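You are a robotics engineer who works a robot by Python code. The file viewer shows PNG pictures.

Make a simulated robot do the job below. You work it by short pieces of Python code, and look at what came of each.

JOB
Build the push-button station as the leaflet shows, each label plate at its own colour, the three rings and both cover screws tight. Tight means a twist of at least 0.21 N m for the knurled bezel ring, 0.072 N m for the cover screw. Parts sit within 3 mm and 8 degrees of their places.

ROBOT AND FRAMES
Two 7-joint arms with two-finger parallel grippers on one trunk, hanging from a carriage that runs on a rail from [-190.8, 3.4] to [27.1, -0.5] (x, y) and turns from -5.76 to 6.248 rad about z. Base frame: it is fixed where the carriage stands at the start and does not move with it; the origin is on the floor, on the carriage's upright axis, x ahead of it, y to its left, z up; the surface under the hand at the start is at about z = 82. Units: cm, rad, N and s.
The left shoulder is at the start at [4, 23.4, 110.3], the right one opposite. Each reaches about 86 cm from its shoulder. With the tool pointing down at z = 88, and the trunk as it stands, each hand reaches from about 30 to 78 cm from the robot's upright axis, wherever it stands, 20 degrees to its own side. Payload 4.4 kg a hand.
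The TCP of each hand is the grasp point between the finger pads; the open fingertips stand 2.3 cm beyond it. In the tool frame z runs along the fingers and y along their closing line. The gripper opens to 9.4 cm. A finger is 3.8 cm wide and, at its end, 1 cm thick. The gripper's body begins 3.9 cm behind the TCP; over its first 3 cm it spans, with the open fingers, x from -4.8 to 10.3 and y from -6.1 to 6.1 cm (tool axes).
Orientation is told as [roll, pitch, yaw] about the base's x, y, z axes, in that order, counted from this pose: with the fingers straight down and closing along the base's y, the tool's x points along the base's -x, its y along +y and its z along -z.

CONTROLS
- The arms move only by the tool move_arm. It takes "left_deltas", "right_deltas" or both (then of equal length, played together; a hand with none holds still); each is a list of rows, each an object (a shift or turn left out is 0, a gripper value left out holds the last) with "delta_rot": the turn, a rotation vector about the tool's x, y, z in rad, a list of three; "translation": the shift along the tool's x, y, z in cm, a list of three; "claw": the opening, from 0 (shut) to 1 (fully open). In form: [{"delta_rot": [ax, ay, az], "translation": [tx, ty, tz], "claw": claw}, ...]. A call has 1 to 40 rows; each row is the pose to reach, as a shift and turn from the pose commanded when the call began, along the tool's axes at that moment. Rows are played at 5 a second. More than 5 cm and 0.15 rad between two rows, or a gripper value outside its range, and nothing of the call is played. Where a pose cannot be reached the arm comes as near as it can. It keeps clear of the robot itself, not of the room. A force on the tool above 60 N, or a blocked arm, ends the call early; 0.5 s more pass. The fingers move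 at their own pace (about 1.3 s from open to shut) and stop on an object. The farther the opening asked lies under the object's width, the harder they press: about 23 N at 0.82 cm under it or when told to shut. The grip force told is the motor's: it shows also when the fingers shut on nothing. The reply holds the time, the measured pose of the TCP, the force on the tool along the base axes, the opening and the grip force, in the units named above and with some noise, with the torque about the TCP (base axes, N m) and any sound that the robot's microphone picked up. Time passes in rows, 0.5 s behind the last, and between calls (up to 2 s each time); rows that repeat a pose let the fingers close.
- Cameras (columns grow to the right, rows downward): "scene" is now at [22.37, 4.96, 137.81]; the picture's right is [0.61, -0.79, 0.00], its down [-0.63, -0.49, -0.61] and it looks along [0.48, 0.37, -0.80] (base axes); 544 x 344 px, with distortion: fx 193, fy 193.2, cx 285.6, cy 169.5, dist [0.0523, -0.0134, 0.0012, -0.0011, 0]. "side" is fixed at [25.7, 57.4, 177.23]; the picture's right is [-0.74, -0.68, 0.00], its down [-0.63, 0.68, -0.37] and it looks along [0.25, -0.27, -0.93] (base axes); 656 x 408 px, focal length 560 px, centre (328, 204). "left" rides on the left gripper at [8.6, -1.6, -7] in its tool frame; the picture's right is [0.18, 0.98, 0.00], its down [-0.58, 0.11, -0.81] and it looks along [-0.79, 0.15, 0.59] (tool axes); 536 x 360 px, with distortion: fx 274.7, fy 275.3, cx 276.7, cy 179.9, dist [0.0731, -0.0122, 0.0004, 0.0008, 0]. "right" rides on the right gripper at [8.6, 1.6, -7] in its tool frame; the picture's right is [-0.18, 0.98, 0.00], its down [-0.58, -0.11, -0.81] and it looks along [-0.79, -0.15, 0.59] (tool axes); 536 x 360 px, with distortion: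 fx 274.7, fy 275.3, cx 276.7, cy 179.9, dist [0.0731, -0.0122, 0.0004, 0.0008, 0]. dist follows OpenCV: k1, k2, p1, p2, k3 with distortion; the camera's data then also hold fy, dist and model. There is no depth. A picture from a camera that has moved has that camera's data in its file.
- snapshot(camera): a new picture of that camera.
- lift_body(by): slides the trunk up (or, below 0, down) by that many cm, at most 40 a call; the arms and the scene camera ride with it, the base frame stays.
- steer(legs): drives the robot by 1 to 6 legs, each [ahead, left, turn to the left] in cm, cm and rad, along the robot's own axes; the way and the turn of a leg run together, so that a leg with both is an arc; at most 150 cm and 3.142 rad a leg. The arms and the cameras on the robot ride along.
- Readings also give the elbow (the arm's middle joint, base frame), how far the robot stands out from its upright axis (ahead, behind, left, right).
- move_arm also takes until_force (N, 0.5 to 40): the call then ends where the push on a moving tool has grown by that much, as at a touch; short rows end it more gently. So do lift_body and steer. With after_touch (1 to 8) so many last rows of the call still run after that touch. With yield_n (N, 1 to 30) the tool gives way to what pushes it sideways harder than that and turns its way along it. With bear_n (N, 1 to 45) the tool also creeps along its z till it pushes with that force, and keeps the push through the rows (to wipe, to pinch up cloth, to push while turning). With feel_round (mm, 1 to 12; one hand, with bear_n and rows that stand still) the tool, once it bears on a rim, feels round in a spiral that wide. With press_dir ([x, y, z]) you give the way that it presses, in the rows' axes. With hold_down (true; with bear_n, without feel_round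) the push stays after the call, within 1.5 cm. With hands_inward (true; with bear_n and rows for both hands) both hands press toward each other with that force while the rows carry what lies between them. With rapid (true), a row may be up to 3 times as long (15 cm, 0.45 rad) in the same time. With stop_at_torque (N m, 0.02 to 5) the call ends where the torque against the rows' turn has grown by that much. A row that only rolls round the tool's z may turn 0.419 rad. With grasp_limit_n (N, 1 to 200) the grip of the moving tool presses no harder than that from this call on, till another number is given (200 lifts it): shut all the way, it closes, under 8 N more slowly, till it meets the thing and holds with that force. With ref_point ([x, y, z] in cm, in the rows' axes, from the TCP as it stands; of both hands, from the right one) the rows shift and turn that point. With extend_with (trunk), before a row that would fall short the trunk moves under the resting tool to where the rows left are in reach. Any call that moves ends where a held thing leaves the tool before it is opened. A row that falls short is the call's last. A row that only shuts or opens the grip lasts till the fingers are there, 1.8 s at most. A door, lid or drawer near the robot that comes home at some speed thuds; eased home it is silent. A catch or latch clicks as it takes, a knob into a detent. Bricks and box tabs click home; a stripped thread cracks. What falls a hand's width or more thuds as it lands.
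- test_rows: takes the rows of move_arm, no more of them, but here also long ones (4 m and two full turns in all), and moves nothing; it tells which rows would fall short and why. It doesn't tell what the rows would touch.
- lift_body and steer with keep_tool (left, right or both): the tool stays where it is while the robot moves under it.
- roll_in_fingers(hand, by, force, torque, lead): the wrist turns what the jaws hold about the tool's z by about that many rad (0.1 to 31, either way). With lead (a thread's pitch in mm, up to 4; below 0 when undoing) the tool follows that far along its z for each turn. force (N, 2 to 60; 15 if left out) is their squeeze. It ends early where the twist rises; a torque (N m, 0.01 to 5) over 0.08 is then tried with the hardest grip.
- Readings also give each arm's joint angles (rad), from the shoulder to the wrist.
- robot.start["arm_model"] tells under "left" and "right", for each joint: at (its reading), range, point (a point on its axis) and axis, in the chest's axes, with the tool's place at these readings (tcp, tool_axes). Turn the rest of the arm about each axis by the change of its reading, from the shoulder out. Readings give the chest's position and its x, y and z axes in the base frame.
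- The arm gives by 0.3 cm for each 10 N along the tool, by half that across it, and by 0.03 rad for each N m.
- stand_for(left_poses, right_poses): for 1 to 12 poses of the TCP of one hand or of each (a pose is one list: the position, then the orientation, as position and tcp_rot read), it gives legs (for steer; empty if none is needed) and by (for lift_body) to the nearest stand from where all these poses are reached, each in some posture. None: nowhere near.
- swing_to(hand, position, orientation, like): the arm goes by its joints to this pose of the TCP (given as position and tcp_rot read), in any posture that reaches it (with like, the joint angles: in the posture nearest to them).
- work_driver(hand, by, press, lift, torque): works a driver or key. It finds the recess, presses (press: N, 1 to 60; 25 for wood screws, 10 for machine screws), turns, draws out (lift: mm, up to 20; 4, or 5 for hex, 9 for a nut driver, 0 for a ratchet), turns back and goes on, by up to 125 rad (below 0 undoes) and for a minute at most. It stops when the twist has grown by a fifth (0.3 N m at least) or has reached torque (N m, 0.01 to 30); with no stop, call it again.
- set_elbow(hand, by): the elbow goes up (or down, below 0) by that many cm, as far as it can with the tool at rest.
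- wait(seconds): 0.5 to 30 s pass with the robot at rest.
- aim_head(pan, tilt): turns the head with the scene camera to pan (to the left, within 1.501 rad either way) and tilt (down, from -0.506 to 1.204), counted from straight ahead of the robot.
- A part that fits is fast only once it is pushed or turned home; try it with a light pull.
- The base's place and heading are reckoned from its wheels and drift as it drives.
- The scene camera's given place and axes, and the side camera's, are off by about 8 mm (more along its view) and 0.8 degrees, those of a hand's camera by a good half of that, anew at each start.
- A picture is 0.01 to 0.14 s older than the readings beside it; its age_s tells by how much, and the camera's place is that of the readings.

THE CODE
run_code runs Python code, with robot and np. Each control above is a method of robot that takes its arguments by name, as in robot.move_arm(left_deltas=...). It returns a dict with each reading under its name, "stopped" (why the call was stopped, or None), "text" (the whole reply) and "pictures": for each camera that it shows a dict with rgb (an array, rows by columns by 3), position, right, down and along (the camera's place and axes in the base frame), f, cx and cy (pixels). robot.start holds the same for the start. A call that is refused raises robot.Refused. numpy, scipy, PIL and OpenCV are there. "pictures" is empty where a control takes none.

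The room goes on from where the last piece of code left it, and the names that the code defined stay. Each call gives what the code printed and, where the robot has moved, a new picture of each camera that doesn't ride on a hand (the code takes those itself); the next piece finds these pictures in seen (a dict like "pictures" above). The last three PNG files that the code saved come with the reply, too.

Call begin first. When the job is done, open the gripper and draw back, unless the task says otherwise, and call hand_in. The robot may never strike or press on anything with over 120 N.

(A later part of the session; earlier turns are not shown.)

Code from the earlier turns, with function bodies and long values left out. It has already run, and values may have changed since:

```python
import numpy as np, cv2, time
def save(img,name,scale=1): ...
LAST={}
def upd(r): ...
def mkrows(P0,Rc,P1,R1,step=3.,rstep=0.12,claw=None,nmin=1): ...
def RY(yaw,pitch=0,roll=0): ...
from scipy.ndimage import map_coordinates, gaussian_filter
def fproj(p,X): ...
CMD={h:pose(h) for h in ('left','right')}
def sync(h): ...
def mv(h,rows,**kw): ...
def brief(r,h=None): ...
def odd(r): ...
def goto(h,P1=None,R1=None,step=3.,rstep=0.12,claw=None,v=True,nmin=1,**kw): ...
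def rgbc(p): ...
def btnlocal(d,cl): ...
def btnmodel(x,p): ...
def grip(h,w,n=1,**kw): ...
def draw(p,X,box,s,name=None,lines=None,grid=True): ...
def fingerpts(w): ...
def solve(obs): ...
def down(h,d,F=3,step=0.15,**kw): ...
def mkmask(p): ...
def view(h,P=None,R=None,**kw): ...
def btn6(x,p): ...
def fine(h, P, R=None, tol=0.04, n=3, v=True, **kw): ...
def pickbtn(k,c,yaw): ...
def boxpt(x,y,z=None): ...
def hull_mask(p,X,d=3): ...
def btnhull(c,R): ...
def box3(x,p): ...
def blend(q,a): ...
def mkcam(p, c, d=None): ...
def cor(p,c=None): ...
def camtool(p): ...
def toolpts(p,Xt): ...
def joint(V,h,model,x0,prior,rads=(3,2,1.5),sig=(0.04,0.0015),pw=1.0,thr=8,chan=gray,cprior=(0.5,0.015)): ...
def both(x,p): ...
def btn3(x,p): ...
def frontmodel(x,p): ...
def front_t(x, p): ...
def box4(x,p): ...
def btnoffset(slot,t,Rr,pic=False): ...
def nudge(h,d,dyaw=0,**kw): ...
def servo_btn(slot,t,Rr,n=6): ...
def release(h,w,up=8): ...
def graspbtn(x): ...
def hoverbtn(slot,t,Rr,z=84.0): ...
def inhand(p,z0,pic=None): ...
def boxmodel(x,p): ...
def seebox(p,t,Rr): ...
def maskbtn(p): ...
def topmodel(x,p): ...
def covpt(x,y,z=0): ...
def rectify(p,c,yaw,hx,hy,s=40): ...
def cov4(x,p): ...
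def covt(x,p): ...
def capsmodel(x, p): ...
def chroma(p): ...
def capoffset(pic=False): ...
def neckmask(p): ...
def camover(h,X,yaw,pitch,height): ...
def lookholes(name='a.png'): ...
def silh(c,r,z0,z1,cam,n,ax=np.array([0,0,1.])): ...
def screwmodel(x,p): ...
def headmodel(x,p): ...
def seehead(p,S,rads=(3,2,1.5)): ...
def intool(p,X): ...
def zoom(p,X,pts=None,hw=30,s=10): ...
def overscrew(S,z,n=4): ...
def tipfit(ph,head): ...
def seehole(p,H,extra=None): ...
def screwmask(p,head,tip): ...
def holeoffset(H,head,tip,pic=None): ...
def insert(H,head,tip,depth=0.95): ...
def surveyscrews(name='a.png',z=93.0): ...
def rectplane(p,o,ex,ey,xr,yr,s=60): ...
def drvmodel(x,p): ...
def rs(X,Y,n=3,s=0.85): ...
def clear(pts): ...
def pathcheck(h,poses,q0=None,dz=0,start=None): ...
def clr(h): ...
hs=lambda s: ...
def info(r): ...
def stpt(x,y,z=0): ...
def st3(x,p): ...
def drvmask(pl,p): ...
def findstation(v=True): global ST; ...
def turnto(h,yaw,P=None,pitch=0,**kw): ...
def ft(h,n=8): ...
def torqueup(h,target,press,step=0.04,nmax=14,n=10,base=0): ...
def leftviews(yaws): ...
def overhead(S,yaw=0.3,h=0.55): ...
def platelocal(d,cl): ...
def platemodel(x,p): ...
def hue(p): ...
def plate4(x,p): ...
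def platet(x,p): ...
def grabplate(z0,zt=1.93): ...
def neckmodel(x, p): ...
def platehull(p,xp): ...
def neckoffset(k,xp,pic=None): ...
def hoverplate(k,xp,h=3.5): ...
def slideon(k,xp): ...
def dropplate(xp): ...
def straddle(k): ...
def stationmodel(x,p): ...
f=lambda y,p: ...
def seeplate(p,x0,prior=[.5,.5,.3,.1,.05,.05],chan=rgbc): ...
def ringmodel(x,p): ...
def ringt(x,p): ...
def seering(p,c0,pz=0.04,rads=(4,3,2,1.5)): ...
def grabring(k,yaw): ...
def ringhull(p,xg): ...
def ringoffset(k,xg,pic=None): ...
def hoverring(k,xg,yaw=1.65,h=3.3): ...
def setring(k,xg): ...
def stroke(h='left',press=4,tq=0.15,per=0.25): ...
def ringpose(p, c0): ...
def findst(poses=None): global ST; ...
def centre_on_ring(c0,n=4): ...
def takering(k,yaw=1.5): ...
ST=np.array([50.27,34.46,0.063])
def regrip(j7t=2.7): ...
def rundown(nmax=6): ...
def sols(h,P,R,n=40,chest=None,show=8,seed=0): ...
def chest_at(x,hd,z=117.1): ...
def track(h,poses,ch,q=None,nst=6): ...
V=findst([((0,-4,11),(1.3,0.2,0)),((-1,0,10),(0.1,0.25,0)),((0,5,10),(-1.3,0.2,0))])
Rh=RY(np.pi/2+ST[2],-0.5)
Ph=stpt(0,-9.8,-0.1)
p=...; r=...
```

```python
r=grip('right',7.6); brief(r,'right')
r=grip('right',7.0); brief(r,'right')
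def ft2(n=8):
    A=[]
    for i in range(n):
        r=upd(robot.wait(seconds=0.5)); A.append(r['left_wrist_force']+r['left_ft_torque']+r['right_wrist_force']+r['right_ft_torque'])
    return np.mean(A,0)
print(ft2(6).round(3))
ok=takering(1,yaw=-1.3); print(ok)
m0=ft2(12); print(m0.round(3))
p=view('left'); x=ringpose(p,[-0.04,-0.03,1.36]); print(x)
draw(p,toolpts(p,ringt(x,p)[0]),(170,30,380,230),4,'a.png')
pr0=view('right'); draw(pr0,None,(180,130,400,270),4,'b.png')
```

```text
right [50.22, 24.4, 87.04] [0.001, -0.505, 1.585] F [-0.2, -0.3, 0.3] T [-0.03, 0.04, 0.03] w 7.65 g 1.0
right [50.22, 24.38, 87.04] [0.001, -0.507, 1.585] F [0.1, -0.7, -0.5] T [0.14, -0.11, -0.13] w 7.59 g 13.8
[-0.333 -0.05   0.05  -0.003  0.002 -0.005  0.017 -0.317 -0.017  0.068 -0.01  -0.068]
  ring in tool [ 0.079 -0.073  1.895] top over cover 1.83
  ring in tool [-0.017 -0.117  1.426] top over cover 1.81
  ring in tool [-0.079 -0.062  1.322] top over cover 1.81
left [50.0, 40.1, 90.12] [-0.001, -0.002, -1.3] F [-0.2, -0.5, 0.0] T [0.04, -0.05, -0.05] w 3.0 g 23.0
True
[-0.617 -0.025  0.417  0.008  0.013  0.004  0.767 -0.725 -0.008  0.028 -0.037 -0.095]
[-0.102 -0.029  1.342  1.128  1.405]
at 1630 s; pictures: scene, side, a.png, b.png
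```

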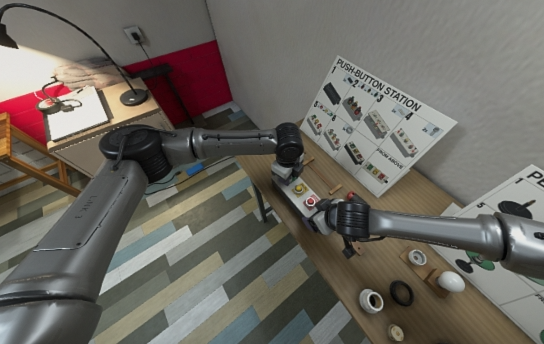

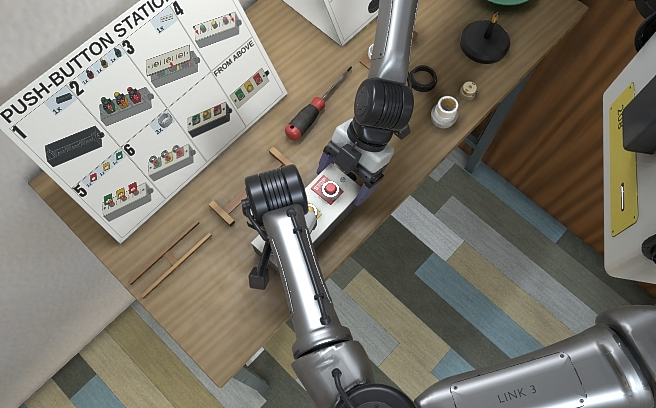

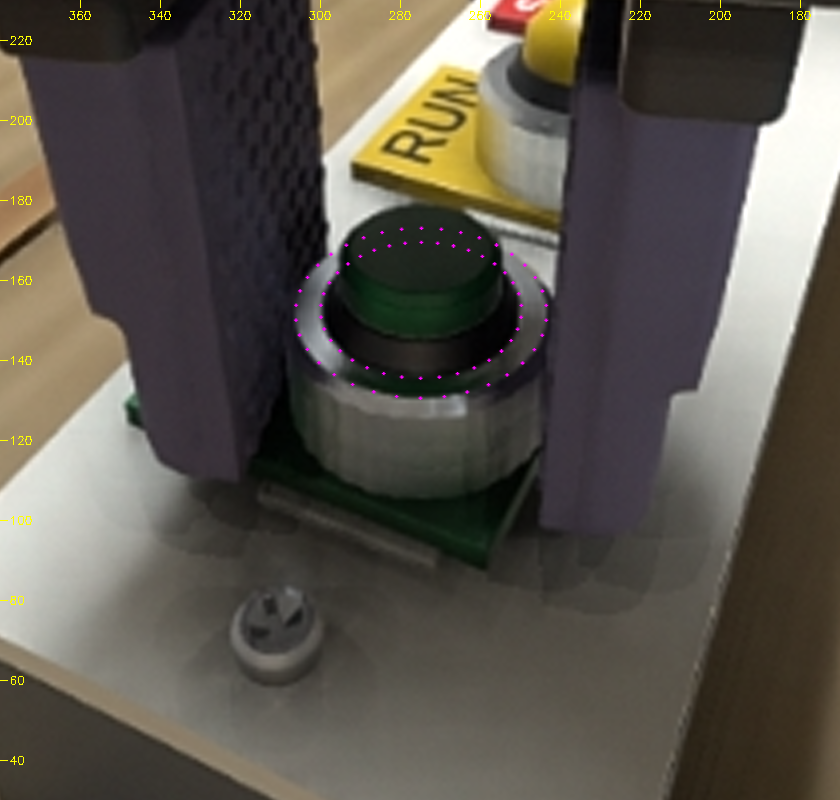

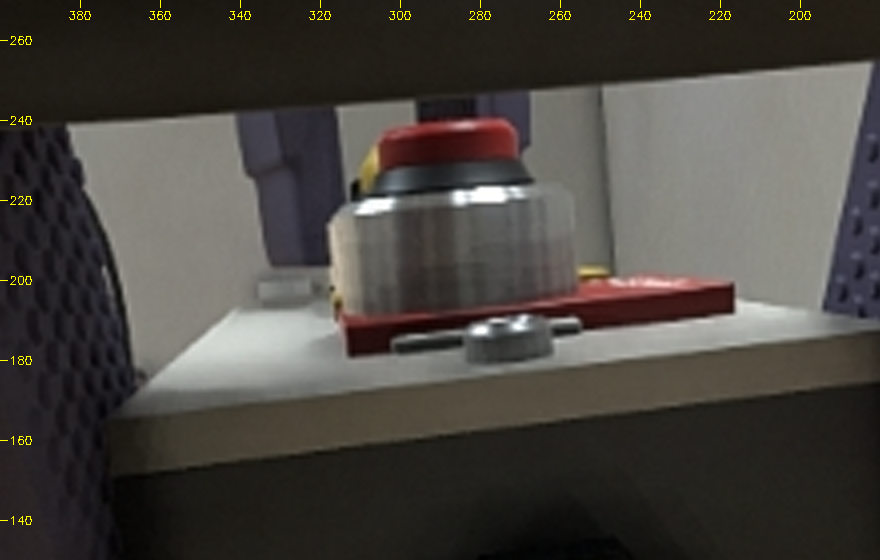

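```python
def tighten(h,target=0.29,step=0.04,nmax=16,n=8,base=0.):
    o=0 if h=='left' else 6; hist=[]; tot=0
    for i in range(nmax):
        r=mv(h,[{'delta_rot':[0,0,step*k/2]} for k in (1,2)]); tot+=step
        m=ft2(n); T=m[o+5]-base; hist.append(T)
        print(round(tot,2),'Tz',round(T,3),'F',m[o:o+3].round(1),'Txy',m[o+3:o+5].round(2),'| other F',m[6-o:9-o].round(1),'Tz',m[11-o].round(2),'| z',LAST[h+'_position'][2],'yaw',LAST[h+'_tcp_rot'][2],r['stopped'] or '')
        if odd(r): brief(r,h); break
        if T>=target: break
    return hist
H=tighten('left',0.29,0.04,8)
p=view('left'); x=ringpose(p,[-0.04,-0.03,1.36]); print(x)
draw(p,toolpts(p,ringt(x,p)[0]),(170,30,380,230),4,'a.png')
pr=view('right'); draw(pr,None,(180,130,400,270),4,'b.png')
```

```text
0.04 Tz -0.009 F [-0.3 -0.   0. ] Txy [-0.   -0.01] | other F [ 0.5 -0.6  0.3] Tz 0.01 | z 90.12 yaw -1.336 
0.08 Tz -0.032 F [-0.3  0.1 -0.1] Txy [ 0.01 -0.  ] | other F [ 0.2 -0.7 -0.3] Tz -0.01 | z 90.12 yaw -1.376 
0.12 Tz 0.035 F [ 0.2  0.2 -0.1] Txy [ 0.01 -0.  ] | other F [-0.2 -0.8  0.2] Tz -0.08 | z 90.12 yaw -1.416 
0.16 Tz 0.076 F [-0.1  0.6  0.2] Txy [0.01 0.  ] | other F [-0.2 -0.7 -0. ] Tz -0.09 | z 90.12 yaw -1.459 
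0.2 Tz 0.08 F [0.  0.  0.6] Txy [ 0.   -0.01] | other F [-0.  -0.6  0.1] Tz -0.07 | z 90.12 yaw -1.496 
0.24 Tz 0.06 F [ 0.1 -0.   0.2] Txy [-0.  0.] | other F [ 0.5 -0.9  0.2] Tz -0.07 | z 90.12 yaw -1.538 
0.28 Tz 0.096 F [0.3 0.3 0.1] Txy [-0.    0.01] | other F [ 0.3 -0.5  0. ] Tz -0.16 | z 90.18 yaw -1.579 
0.32 Tz 0.151 F [1.5 0.9 0.3] Txy [ 0.02 -0.  ] | other F [-1.1 -1.4  0.2] Tz 0.05 | z 90.18 yaw -1.617 
[-0.165 -0.014  1.382  1.128  1.405]
at 1668 s; pictures: scene, side, a.png, b.png
```

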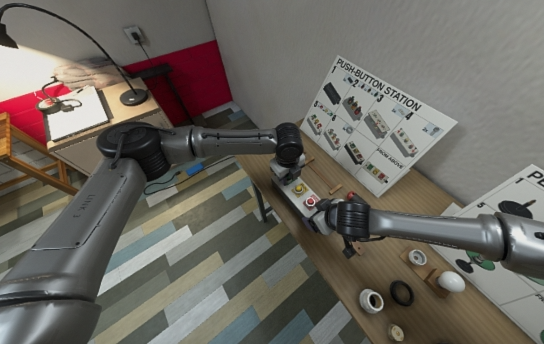

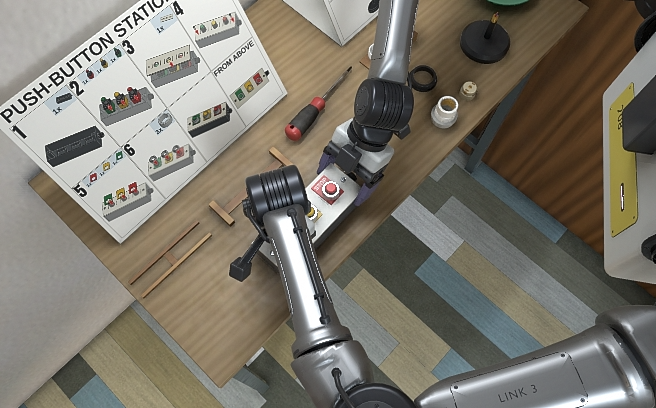

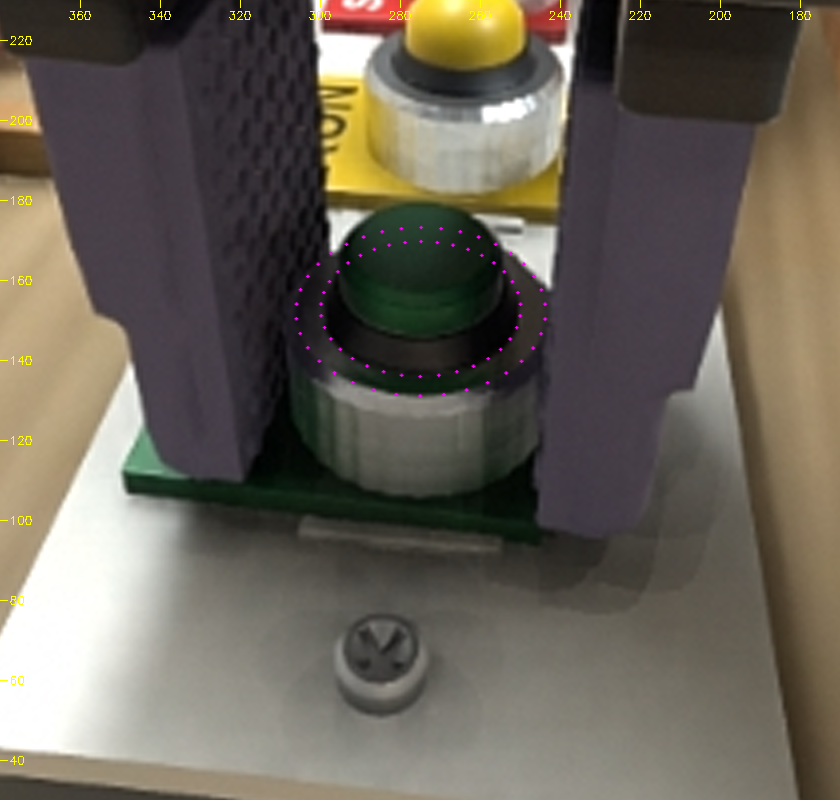

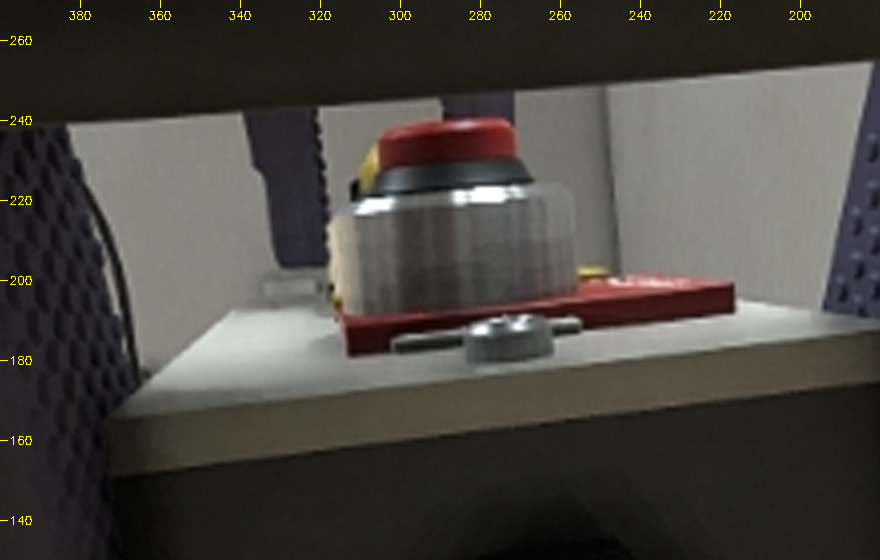

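```python
H=tighten('left',0.29,0.04,10)
p=view('left'); x=ringpose(p,[-0.04,-0.03,1.36]); print(x)
draw(p,toolpts(p,ringt(x,p)[0]),(170,30,380,230),4,'a.png')
pr=view('right'); draw(pr,None,(180,130,400,270),4,'b.png')
```

```text
0.04 Tz 0.104 F [0.5 0.6 0.3] Txy [-0.01 -0.01] | other F [-0.7 -0.7 -0.2] Tz 0.06 | z 90.18 yaw -1.658 
0.08 Tz 0.128 F [ 0.8  0.6 -0. ] Txy [0.01 0.02] | other F [-0.8 -1.1  0. ] Tz 0.0 | z 90.18 yaw -1.697 
0.12 Tz 0.096 F [ 1.2 -1.   0.1] Txy [-0.   -0.02] | other F [-1.2  0.1 -0.2] Tz 0.07 | z 90.18 yaw -1.737 
0.16 Tz 0.121 F [0.8 0.2 0.5] Txy [ 0.   -0.02] | other F [-0.7 -0.3  0.5] Tz 0.03 | z 90.18 yaw -1.773 
0.2 Tz 0.121 F [0.6 0.1 0.2] Txy [-0.01 -0.01] | other F [-0.6 -0.4  0.1] Tz -0.02 | z 90.18 yaw -1.812 
0.24 Tz 0.163 F [0.7 0.3 0.8] Txy [ 0.01 -0.01] | other F [-0.8 -0.3  0.1] Tz -0.08 | z 90.18 yaw -1.855 
0.28 Tz 0.122 F [0.9 0.4 0.3] Txy [ 0.01 -0.03] | other F [-0.8 -0.3 -0.2] Tz 0.07 | z 90.18 yaw -1.894 
0.32 Tz 0.149 F [ 1.6 -1.7  0.1] Txy [-0.01  0.  ] | other F [-1.5  1.   0.1] Tz 0.05 | z 90.18 yaw -1.936 
0.36 Tz 0.186 F [ 1.1 -0.6  0.1] Txy [0.   0.01] | other F [-1.1  0.3  0.1] Tz -0.03 | z 90.18 yaw -1.972 
0.4 Tz 0.2 F [1.5 1.9 0.4] Txy [ 0.03 -0.01] | other F [-1.6 -1.7 -0. ] Tz -0.02 | z 90.16 yaw -2.016 
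[-0.114 -0.024  1.341  1.128  1.405]
at 1716 s; pictures: scene, side, a.png, b.png
```

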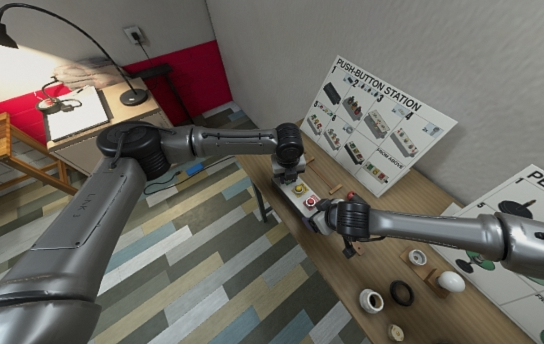

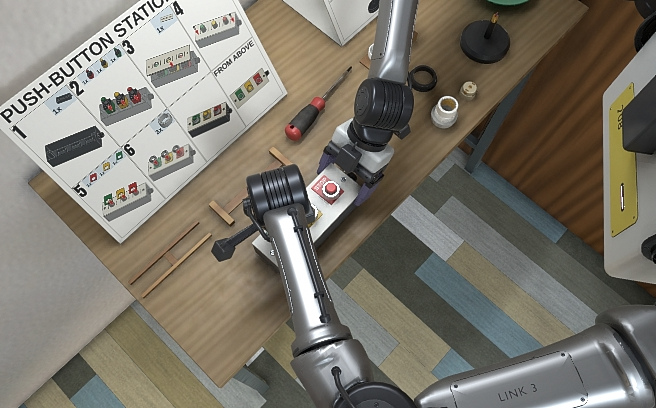

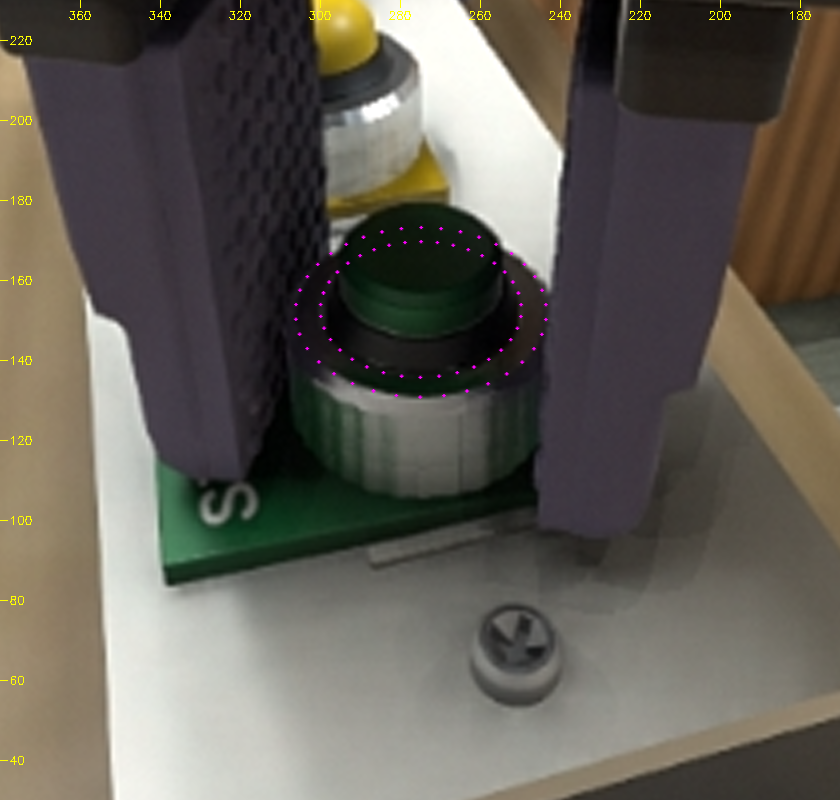

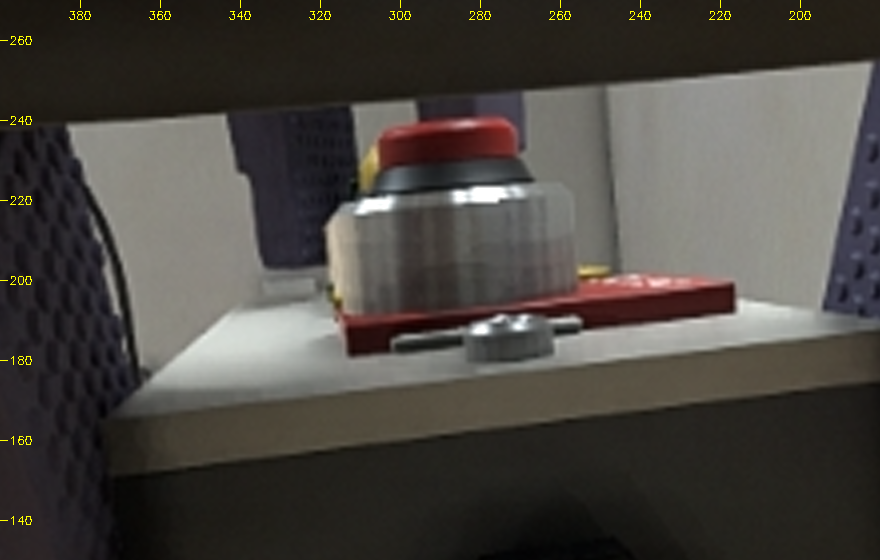

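```python
H=tighten('left',0.30,0.06,10)
p=view('left'); x=ringpose(p,[-0.04,-0.03,1.36]); print(x)
draw(p,toolpts(p,ringt(x,p)[0]),(170,30,380,230),4,'a.png')
pr=view('right'); draw(pr,None,(180,130,400,270),4,'b.png')
```

```text
0.06 Tz 0.168 F [1.  0.9 0.2] Txy [ 0.01 -0.03] | other F [-0.8 -1.3  0.1] Tz 0.03 | z 90.16 yaw -2.074 
0.12 Tz 0.156 F [1.4 0.2 0.2] Txy [ 0.01 -0.02] | other F [-0.9 -0.8  0. ] Tz -0.03 | z 90.16 yaw -2.131 
0.18 Tz 0.175 F [0.8 0.3 0. ] Txy [-0.   -0.01] | other F [-0.4 -0.4 -0.2] Tz -0.05 | z 90.14 yaw -2.192 
0.24 Tz 0.186 F [ 1.3 -1.7  0.6] Txy [-0.   -0.01] | other F [-1.3  0.8  0.4] Tz 0.02 | z 89.99 yaw -2.256 
0.3 Tz 0.173 F [ 1.2 -0.8  0.2] Txy [ 0.   -0.01] | other F [-1.   0.2 -0.1] Tz -0.04 | z 90.2 yaw -2.314 
0.36 Tz 0.181 F [ 1.6 -0.1  0.1] Txy [ 0.03 -0.01] | other F [-2.   0.3  0. ] Tz 0.09 | z 90.13 yaw -2.374 
0.42 Tz 0.159 F [ 0.9 -0.2  0. ] Txy [-0.02 -0.03] | other F [-1.  -0.3  0.1] Tz -0.02 | z 90.25 yaw -2.43 
0.48 Tz 0.116 F [ 0.5 -0.5  0.6] Txy [ 0.01 -0.02] | other F [-0.3 -0.  -0.1] Tz 0.01 | z 90.25 yaw -2.492 
0.54 Tz 0.068 F [ 0.7 -0.7  0.6] Txy [ 0.01 -0.04] | other F [-0.3 -0.1  0.5] Tz 0.08 | z 90.25 yaw -2.555 
0.6 Tz 0.085 F [ 0.4 -0.2  0.4] Txy [0. 0.] | other F [-0.2 -0.2  0. ] Tz 0.01 | z 90.25 yaw -2.613 
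[-0.03  -0.029  1.351  1.128  1.405]
at 1764 s; pictures: scene, side, a.png, b.png
```

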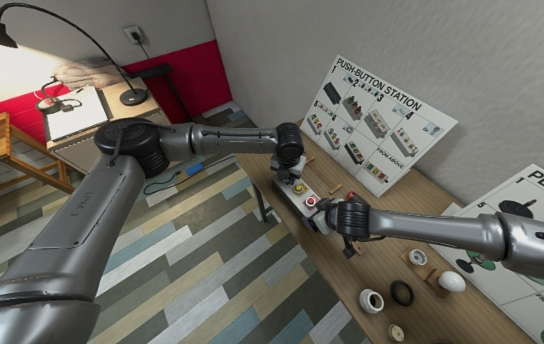

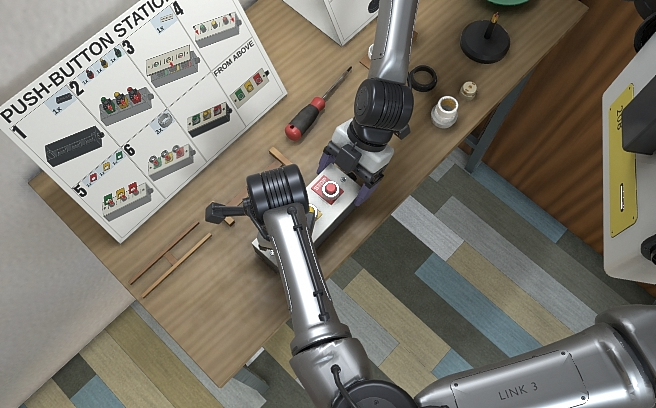

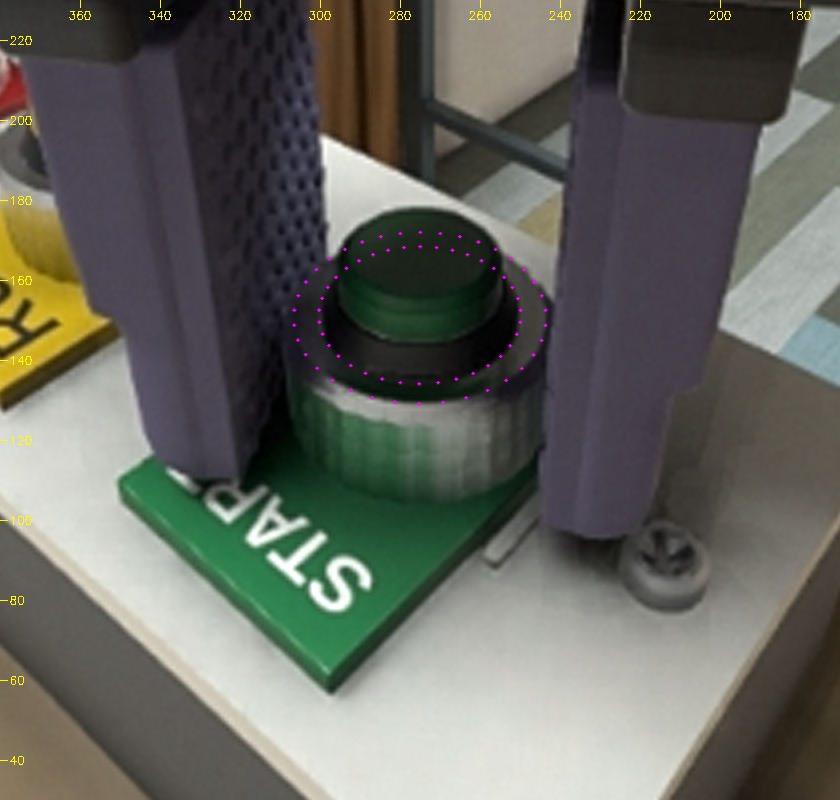

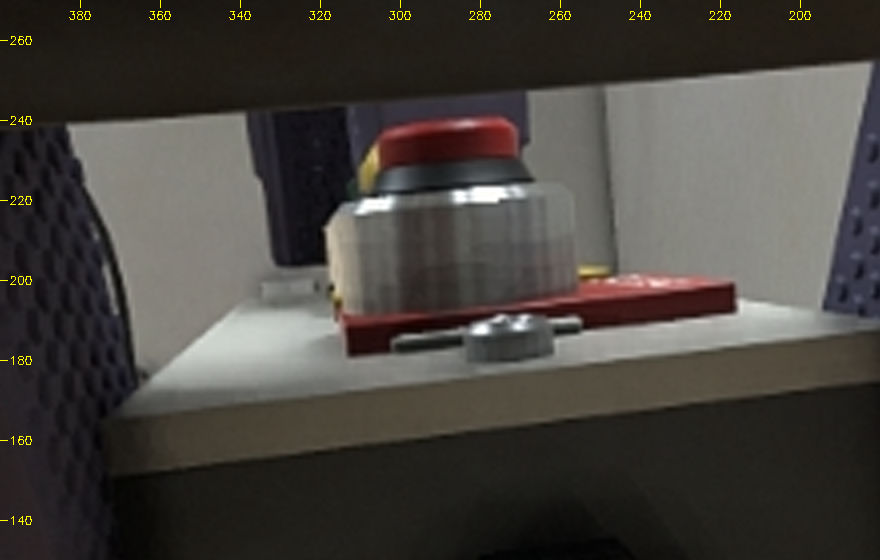

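```python
print(LAST['text'])
def unwrap(p,c,r=1.5,zs=np.linspace(0.25,1.1,18),th=np.linspace(-1.1,1.1,221)):
    q=camtool(p); g=p['rgb'].astype(float).mean(2)
    T,Z=np.meshgrid(th,zs); X=np.stack([c[0]+r*np.cos(T),c[1]+r*np.sin(T),c[2]+Z],-1).reshape(-1,3)
    uv=fproj(q,X); return map_coordinates(g,[uv[:,1],uv[:,0]],order=3).reshape(T.shape)
def multi(h,n=4):
    ps=[view(h) for i in range(n)]; p=dict(ps[-1]); p['rgb']=np.mean([a['rgb'].astype(float) for a in ps],0); return p
U=[]; c=x[:3].copy()
U.append(unwrap(multi('left'),c))
for s in range(4):
    r=mv('left',[{'delta_rot':[0,0,0.04]}]); T=[r['left_ft_torque'][2]]; t=[r['t']]
    if odd(r): brief(r,'left')
    for i in range(6):
        r=upd(robot.wait(seconds=0.5)); T.append(r['left_ft_torque'][2]); t.append(r['t'])
        if odd(r): brief(r,'left')
    print(T,np.round(np.array(t)-t[0],1),'yaw',r['left_tcp_rot'][2],'w',r['left_gripper_width'],r['left_grasp_force'])
    U.append(unwrap(multi('left'),c))
from scipy.ndimage import gaussian_filter1d
hp=lambda u:u-gaussian_filter1d(u,8,axis=1)
im=np.vstack([np.vstack([np.clip(128+8*hp(u),0,255),np.zeros((2,221))]) for u in U]); im2=np.vstack([np.vstack([u,np.zeros((2,221))]) for u in U])
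im=cv2.resize(np.vstack([im,im2]).astype(np.uint8),None,fx=4,fy=4,interpolation=cv2.INTER_LINEAR); save(np.dstack([im]*3),'a.png')
```

```text
t: 1764.5
left_position: [50.05, 39.84, 90.25]
left_tcp_rot: [0.002, 0.005, -2.613]
left_wrist_force: [0.6, -0.5, -0.7]
left_mean force: [0.45, 0.06, 0.42]
left_ft_torque: [-0.02, -0.06, 0.02]
left_gripper_width: 3.01
left_grasp_force: 23.0
left_joint angles: [1.421, 0.543, -1.653, 1.635, 1.428, -1.419, -2.077]
left_elbow: [20.74, 53.97, 111.54]
right_position: [50.22, 24.38, 86.96]
right_tcp_rot: [-0.002, -0.505, 1.586]
right_wrist_force: [0.7, 0.5, -0.2]
right_mean force: [-0.22, 0.08, -0.25]
right_ft_torque: [-0.16, 0.14, 0.06]
right_gripper_width: 7.58
right_grasp_force: 13.0
right_joint angles: [1.604, 0.408, -2.091, 1.96, -2.168, 0.7, -2.299]
right_elbow: [63.51, -8.84, 116.55]
trunk travel left (down, up): [-46.8, 30.2]
robot x, y, heading: [11.1, -0.17, 0.569]
stands out: [66.0, 9.4, 47.1, 43.3]
chest position: [11.11, -0.13, 116.95]
chest axes: [[0.8413, 0.5405, 0.0], [-0.5405, 0.8413, -0.0001], [0.0, 0.0001, 1.0]]
head pan, tilt: [0.351, 0.998]
stops so far: 1
[0.09, 0.08, 0.13, 0.08, 0.13, 0.04, 0.0] [0.  0.5 1.  1.5 2.  2.5 3. ] yaw -2.654 w 2.98 23.1
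[0.09, 0.12, 0.11, -0.02, -0.02, 0.07, 0.02] [0.  0.5 1.  1.5 2.1 2.6 3.1] yaw -2.697 w 2.97 23.5
[0.1, 0.08, 0.06, -0.07, 0.04, -0.02, 0.01] [0.  0.5 1.  1.5 2.  2.5 3. ] yaw -2.743 w 2.96 22.9
[-0.08, -0.03, -0.06, -0.02, -0.02, -0.03, -0.02] [0.  0.6 1.1 1.6 2.1 2.7 3.2] yaw -2.776 w 2.96 23.3
at 1790 s; pictures: scene, side, a.png
```

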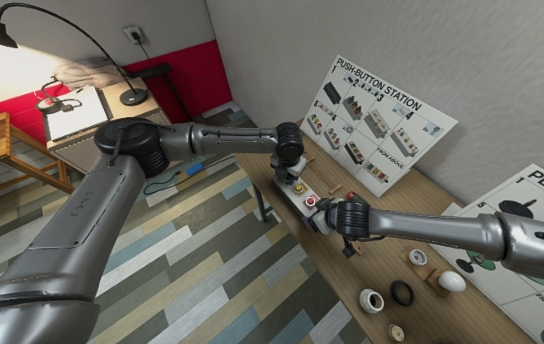

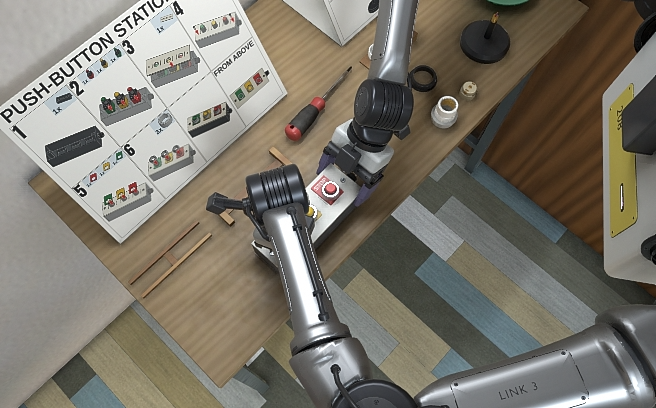

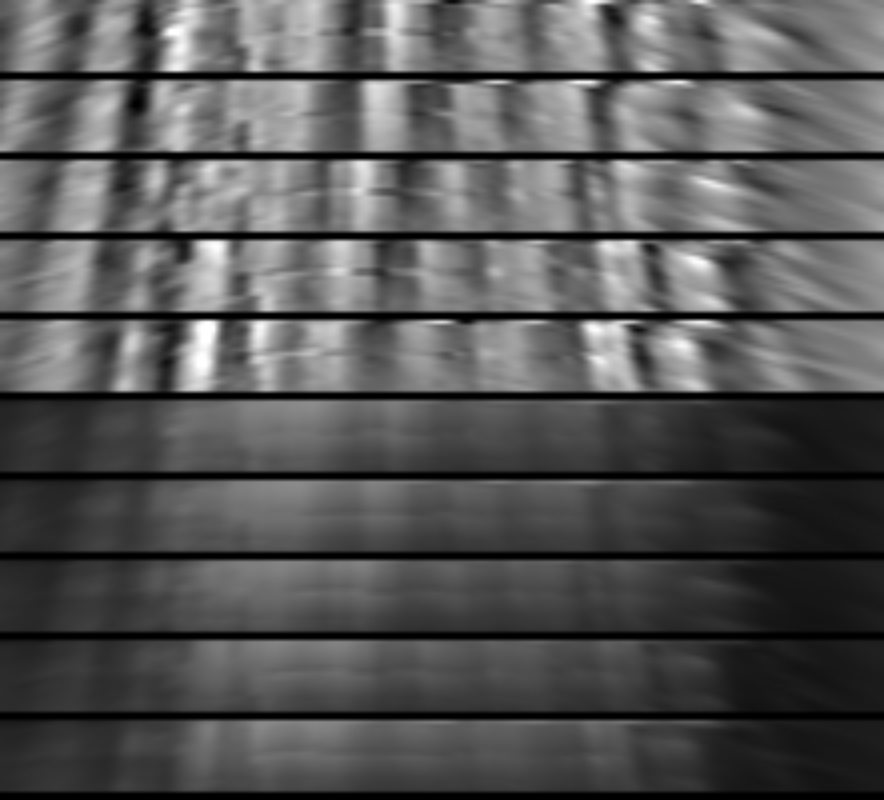

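```python
def probe(h,tq,amt=0.15,per=0.01,**kw):
    m,s=ft(h,6); y0=LAST[h+'_tcp_rot'][2]; n=int(round(amt/per))
    r=mv(h,[{'delta_rot':[0,0,amt*i/n]} for i in range(1,n+1)],stop_at_torque=tq,**kw)
    print('probe',tq,'base',m[5].round(3),'turned',round(y0-r[h+'_tcp_rot'][2],3),'Tz after',r[h+'_ft_torque'][2],'w',r[h+'_gripper_width'],'|',r['stopped']); 
    if odd(r): brief(r,h)
    return r
U=[unwrap(multi('left'),c)]
r=probe('left',0.2,0.1); U.append(unwrap(multi('left'),c))
if r['stopped']:
    r=probe('left',0.3,0.1); U.append(unwrap(multi('left'),c))
def showU(U,name='a.png'):
    im=np.vstack([np.vstack([np.clip(128+8*hp(u),0,255),np.zeros((2,u.shape[1]))]) for u in U])
    im=cv2.resize(im.astype(np.uint8),None,fx=4,fy=4,interpolation=cv2.INTER_LINEAR); save(np.dstack([im]*3),name)
showU(U)
```

```text
probe 0.2 base 0.012 turned 0.064 Tz after -0.01 w 2.9 | stopped in row 7 (left hand): the torque grew by the amount asked; the commanded pose is now the measured one
left [50.1, 40.08, 90.11] [0.003, -0.001, -2.84] F [0.0, -0.6, 0.0] T [-0.03, -0.01, -0.01] w 2.9 g 23.1
  stopped: stopped in row 7 (left hand): the torque grew by the amount asked; the commanded pose is now the measured one | []
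probe 0.3 base 0.03 turned 0.085 Tz after -0.02 w 2.93 | stopped in row 10 (left hand): the torque grew by the amount asked; the commanded pose is now the measured one
left [50.1, 40.05, 90.11] [0.003, 0.0, -2.925] F [1.2, -0.7, 0.0] T [0.02, -0.02, -0.02] w 2.93 g 23.4
  stopped: stopped in row 10 (left hand): the torque grew by the amount asked; the commanded pose is now the measured one | []
at 1810 s; pictures: scene, side, a.png
```

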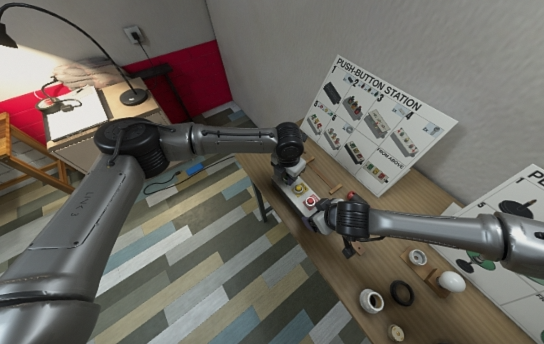

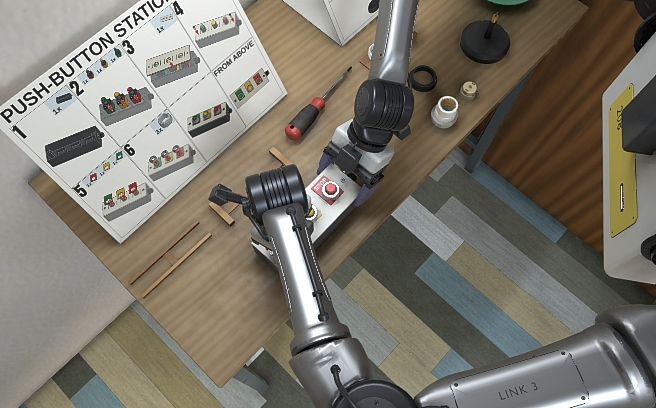

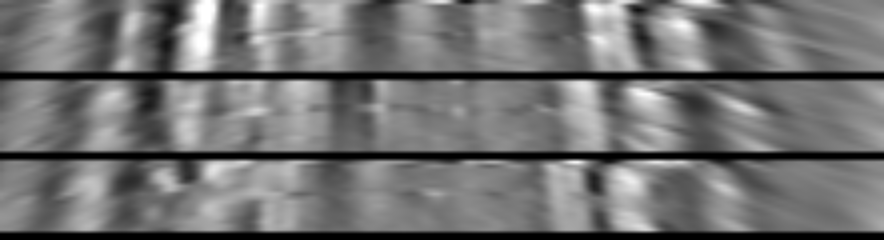

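```python
def steps(h,target=0.33,step=0.02,nmax=14,hits=2):
    T=[]; k=0
    for i in range(nmax):
        r=mv(h,[{'delta_rot':[0,0,step]}]); o='right' if h=='left' else 'left'
        T.append(r[h+'_ft_torque'][2]); print(i,'yaw',r[h+'_tcp_rot'][2],'Tz',T[-1],'w',r[h+'_gripper_width'],'F',r[h+'_wrist_force'],'other',r[o+'_wrist_force'],r[o+'_ft_torque'][2])
        if odd(r): brief(r,h); break
        k+=T[-1]>=target
        if k>=hits: break
    return T
print(LAST['left_joint angles'])
T=steps('left',0.32,0.02,12)
print([upd(robot.wait(seconds=0.5))['left_ft_torque'][2] for i in range(8)])
U.append(unwrap(multi('left'),c)); showU(U)
p=view('left'); draw(p,None,(170,30,380,230),4,'b.png')
```

```text
[1.422, 0.543, -1.653, 1.632, 1.435, -1.417, -2.391]
0 yaw -2.935 Tz 0.29 w 2.93 F [3.0, -0.2, 1.3] other [-1.6, 0.2, -0.4] -0.09
1 yaw -2.948 Tz 0.34 w 2.94 F [1.4, 0.8, 2.7] other [-1.7, -1.0, 0.3] -0.11
2 yaw -2.966 Tz 0.35 w 2.94 F [0.4, -0.1, 3.0] other [-1.7, 0.5, -0.2] 0.04
[0.21, 0.29, 0.25, 0.11, 0.07, 0.2, 0.22, 0.05]
at 1818 s; pictures: scene, side, a.png, b.png
```

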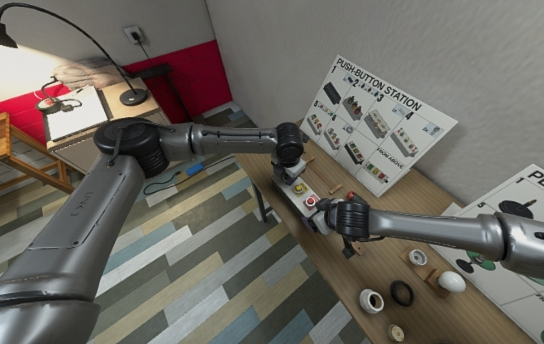

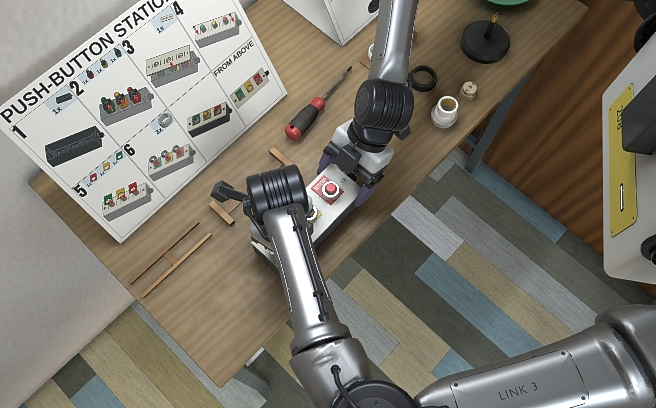

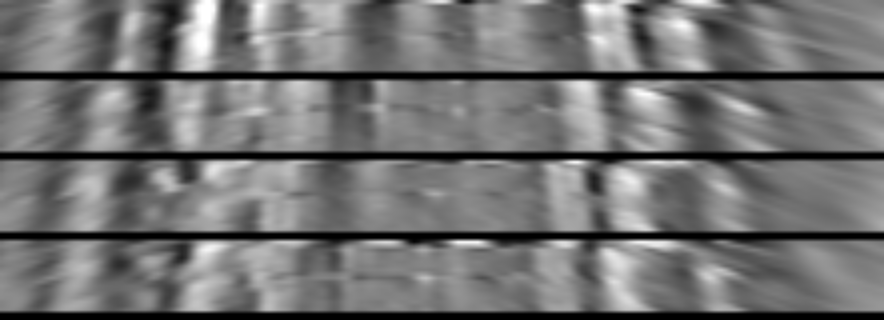

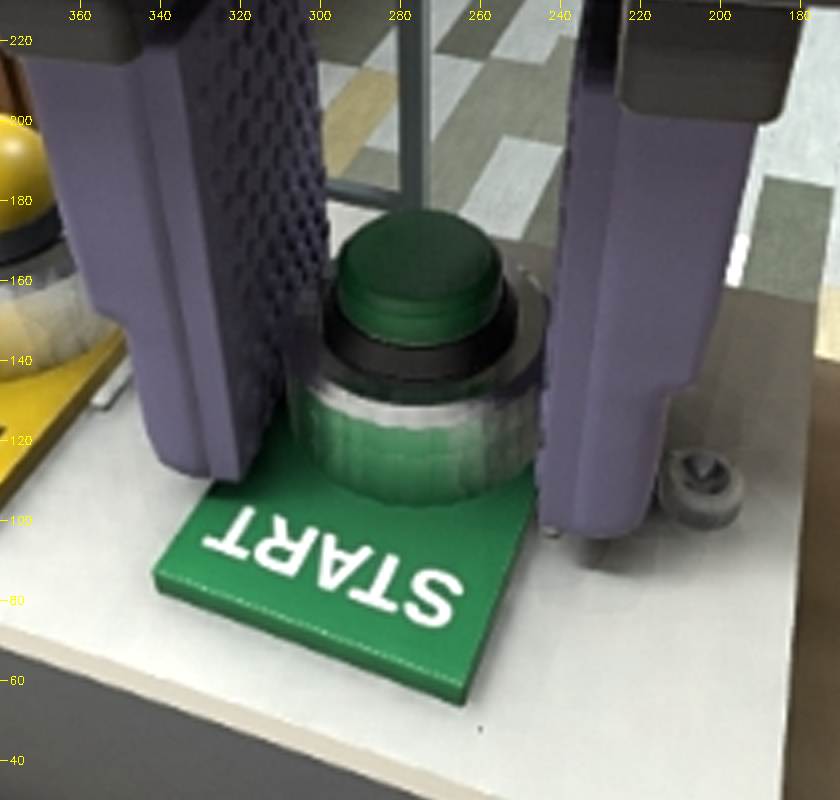

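```python
print(ft('left',3)[0].round(2))
grip('left',4.0); nudge('left',[0,0,1],until_force=4); nudge('left',[0,0,4.5])
goto('left',stpt(0,5.6,8),RY(-1.25),v=False); clr('left')
print(robot.test_rows(left_deltas=mkrows(*CMD['left'],stpt(0,0,3.2),RY(-1.25),5,0.15,None))['text'][:600])
r=goto('left',stpt(0,0,8),RY(-1.25),step=1,until_force=4); brief(r,'right')
```

```text
[ 0.77 -0.13  3.03  0.02 -0.    0.14]
left q [1.466, 0.553, -1.58, 1.67, 1.477, -1.515, -0.702] elbow [20.54, 53.9, 113.09] clear [26. 38. 69. 13.]
every row is in reach
left [50.13, 34.24, 94.92] [0.003, -0.003, -1.252] F [-0.4, 0.4, 0.2] T [0.01, 0.0, 0.01] w 4.04 g 0.0
right [50.23, 24.36, 86.92] [0.001, -0.507, 1.582] F [0.1, -0.5, -0.3] T [-0.15, 0.14, 0.05] w 7.58 g 13.0
at 1828 s; pictures: scene, side
```

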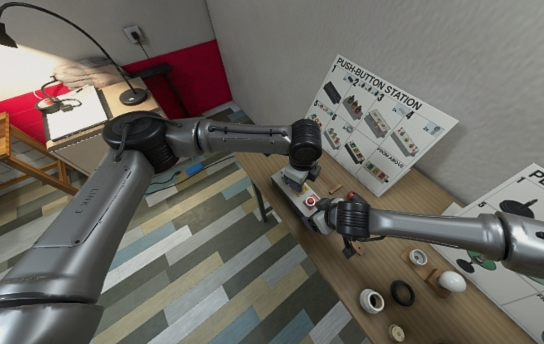

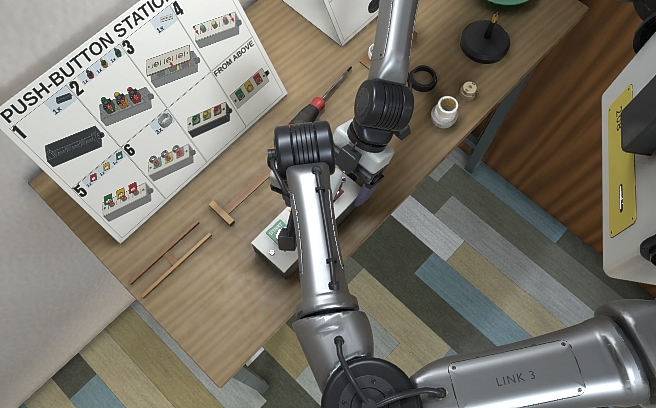

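```python
r=goto('left',stpt(0,0,1.8+1.9),RY(-1.25),step=0.7,until_force=3)
if not r['stopped']:
    p=view('left'); x=seering(p,intool(p,stpt(0,0,1.8))); print(x)
    ok=centre_on_ring(x[:3]); print(ok)
    if ok:
        r=grip('left',0); brief(r); print(ft2(6).round(2))
p=view('left'); x=ringpose(p,[-0.04,-0.03,1.36]); print(x); c=x[:3].copy()
draw(p,toolpts(p,ringt(x,p)[0]),(170,30,380,230),4,'a.png')
pr=view('right'); draw(pr,None,(180,130,400,270),4,'b.png')
```

```text
left [49.96, 34.1, 90.52] [0.001, -0.003, -1.252] F [0.8, -0.8, 0.1] T [-0.01, 0.03, -0.01] w 4.04 g 0.2
[ 0.163 -0.018  1.773  1.119  1.396]
  ring in tool [ 0.11  -0.011  1.818] top over cover 1.76
  ring in tool [-0.03   0.026  1.435] top over cover 1.88
True
left [50.03, 34.17, 90.29] [0.003, -0.003, -1.252] F [0.1, 1.2, 1.7] T [0.05, -0.01, -0.02] w 3.0 g 23.3
right [50.21, 24.35, 86.92] [0.001, -0.507, 1.582] F [-0.5, -1.4, -1.0] T [-0.16, 0.18, 0.23] w 7.58 g 12.9
[ 0.7   0.72  0.23  0.01 -0.03  0.03 -0.3  -0.8  -0.02  0.   -0.04 -0.01]
[-0.07  -0.02   1.48   1.128  1.405]
at 1837 s; pictures: scene, side, a.png, b.png
```

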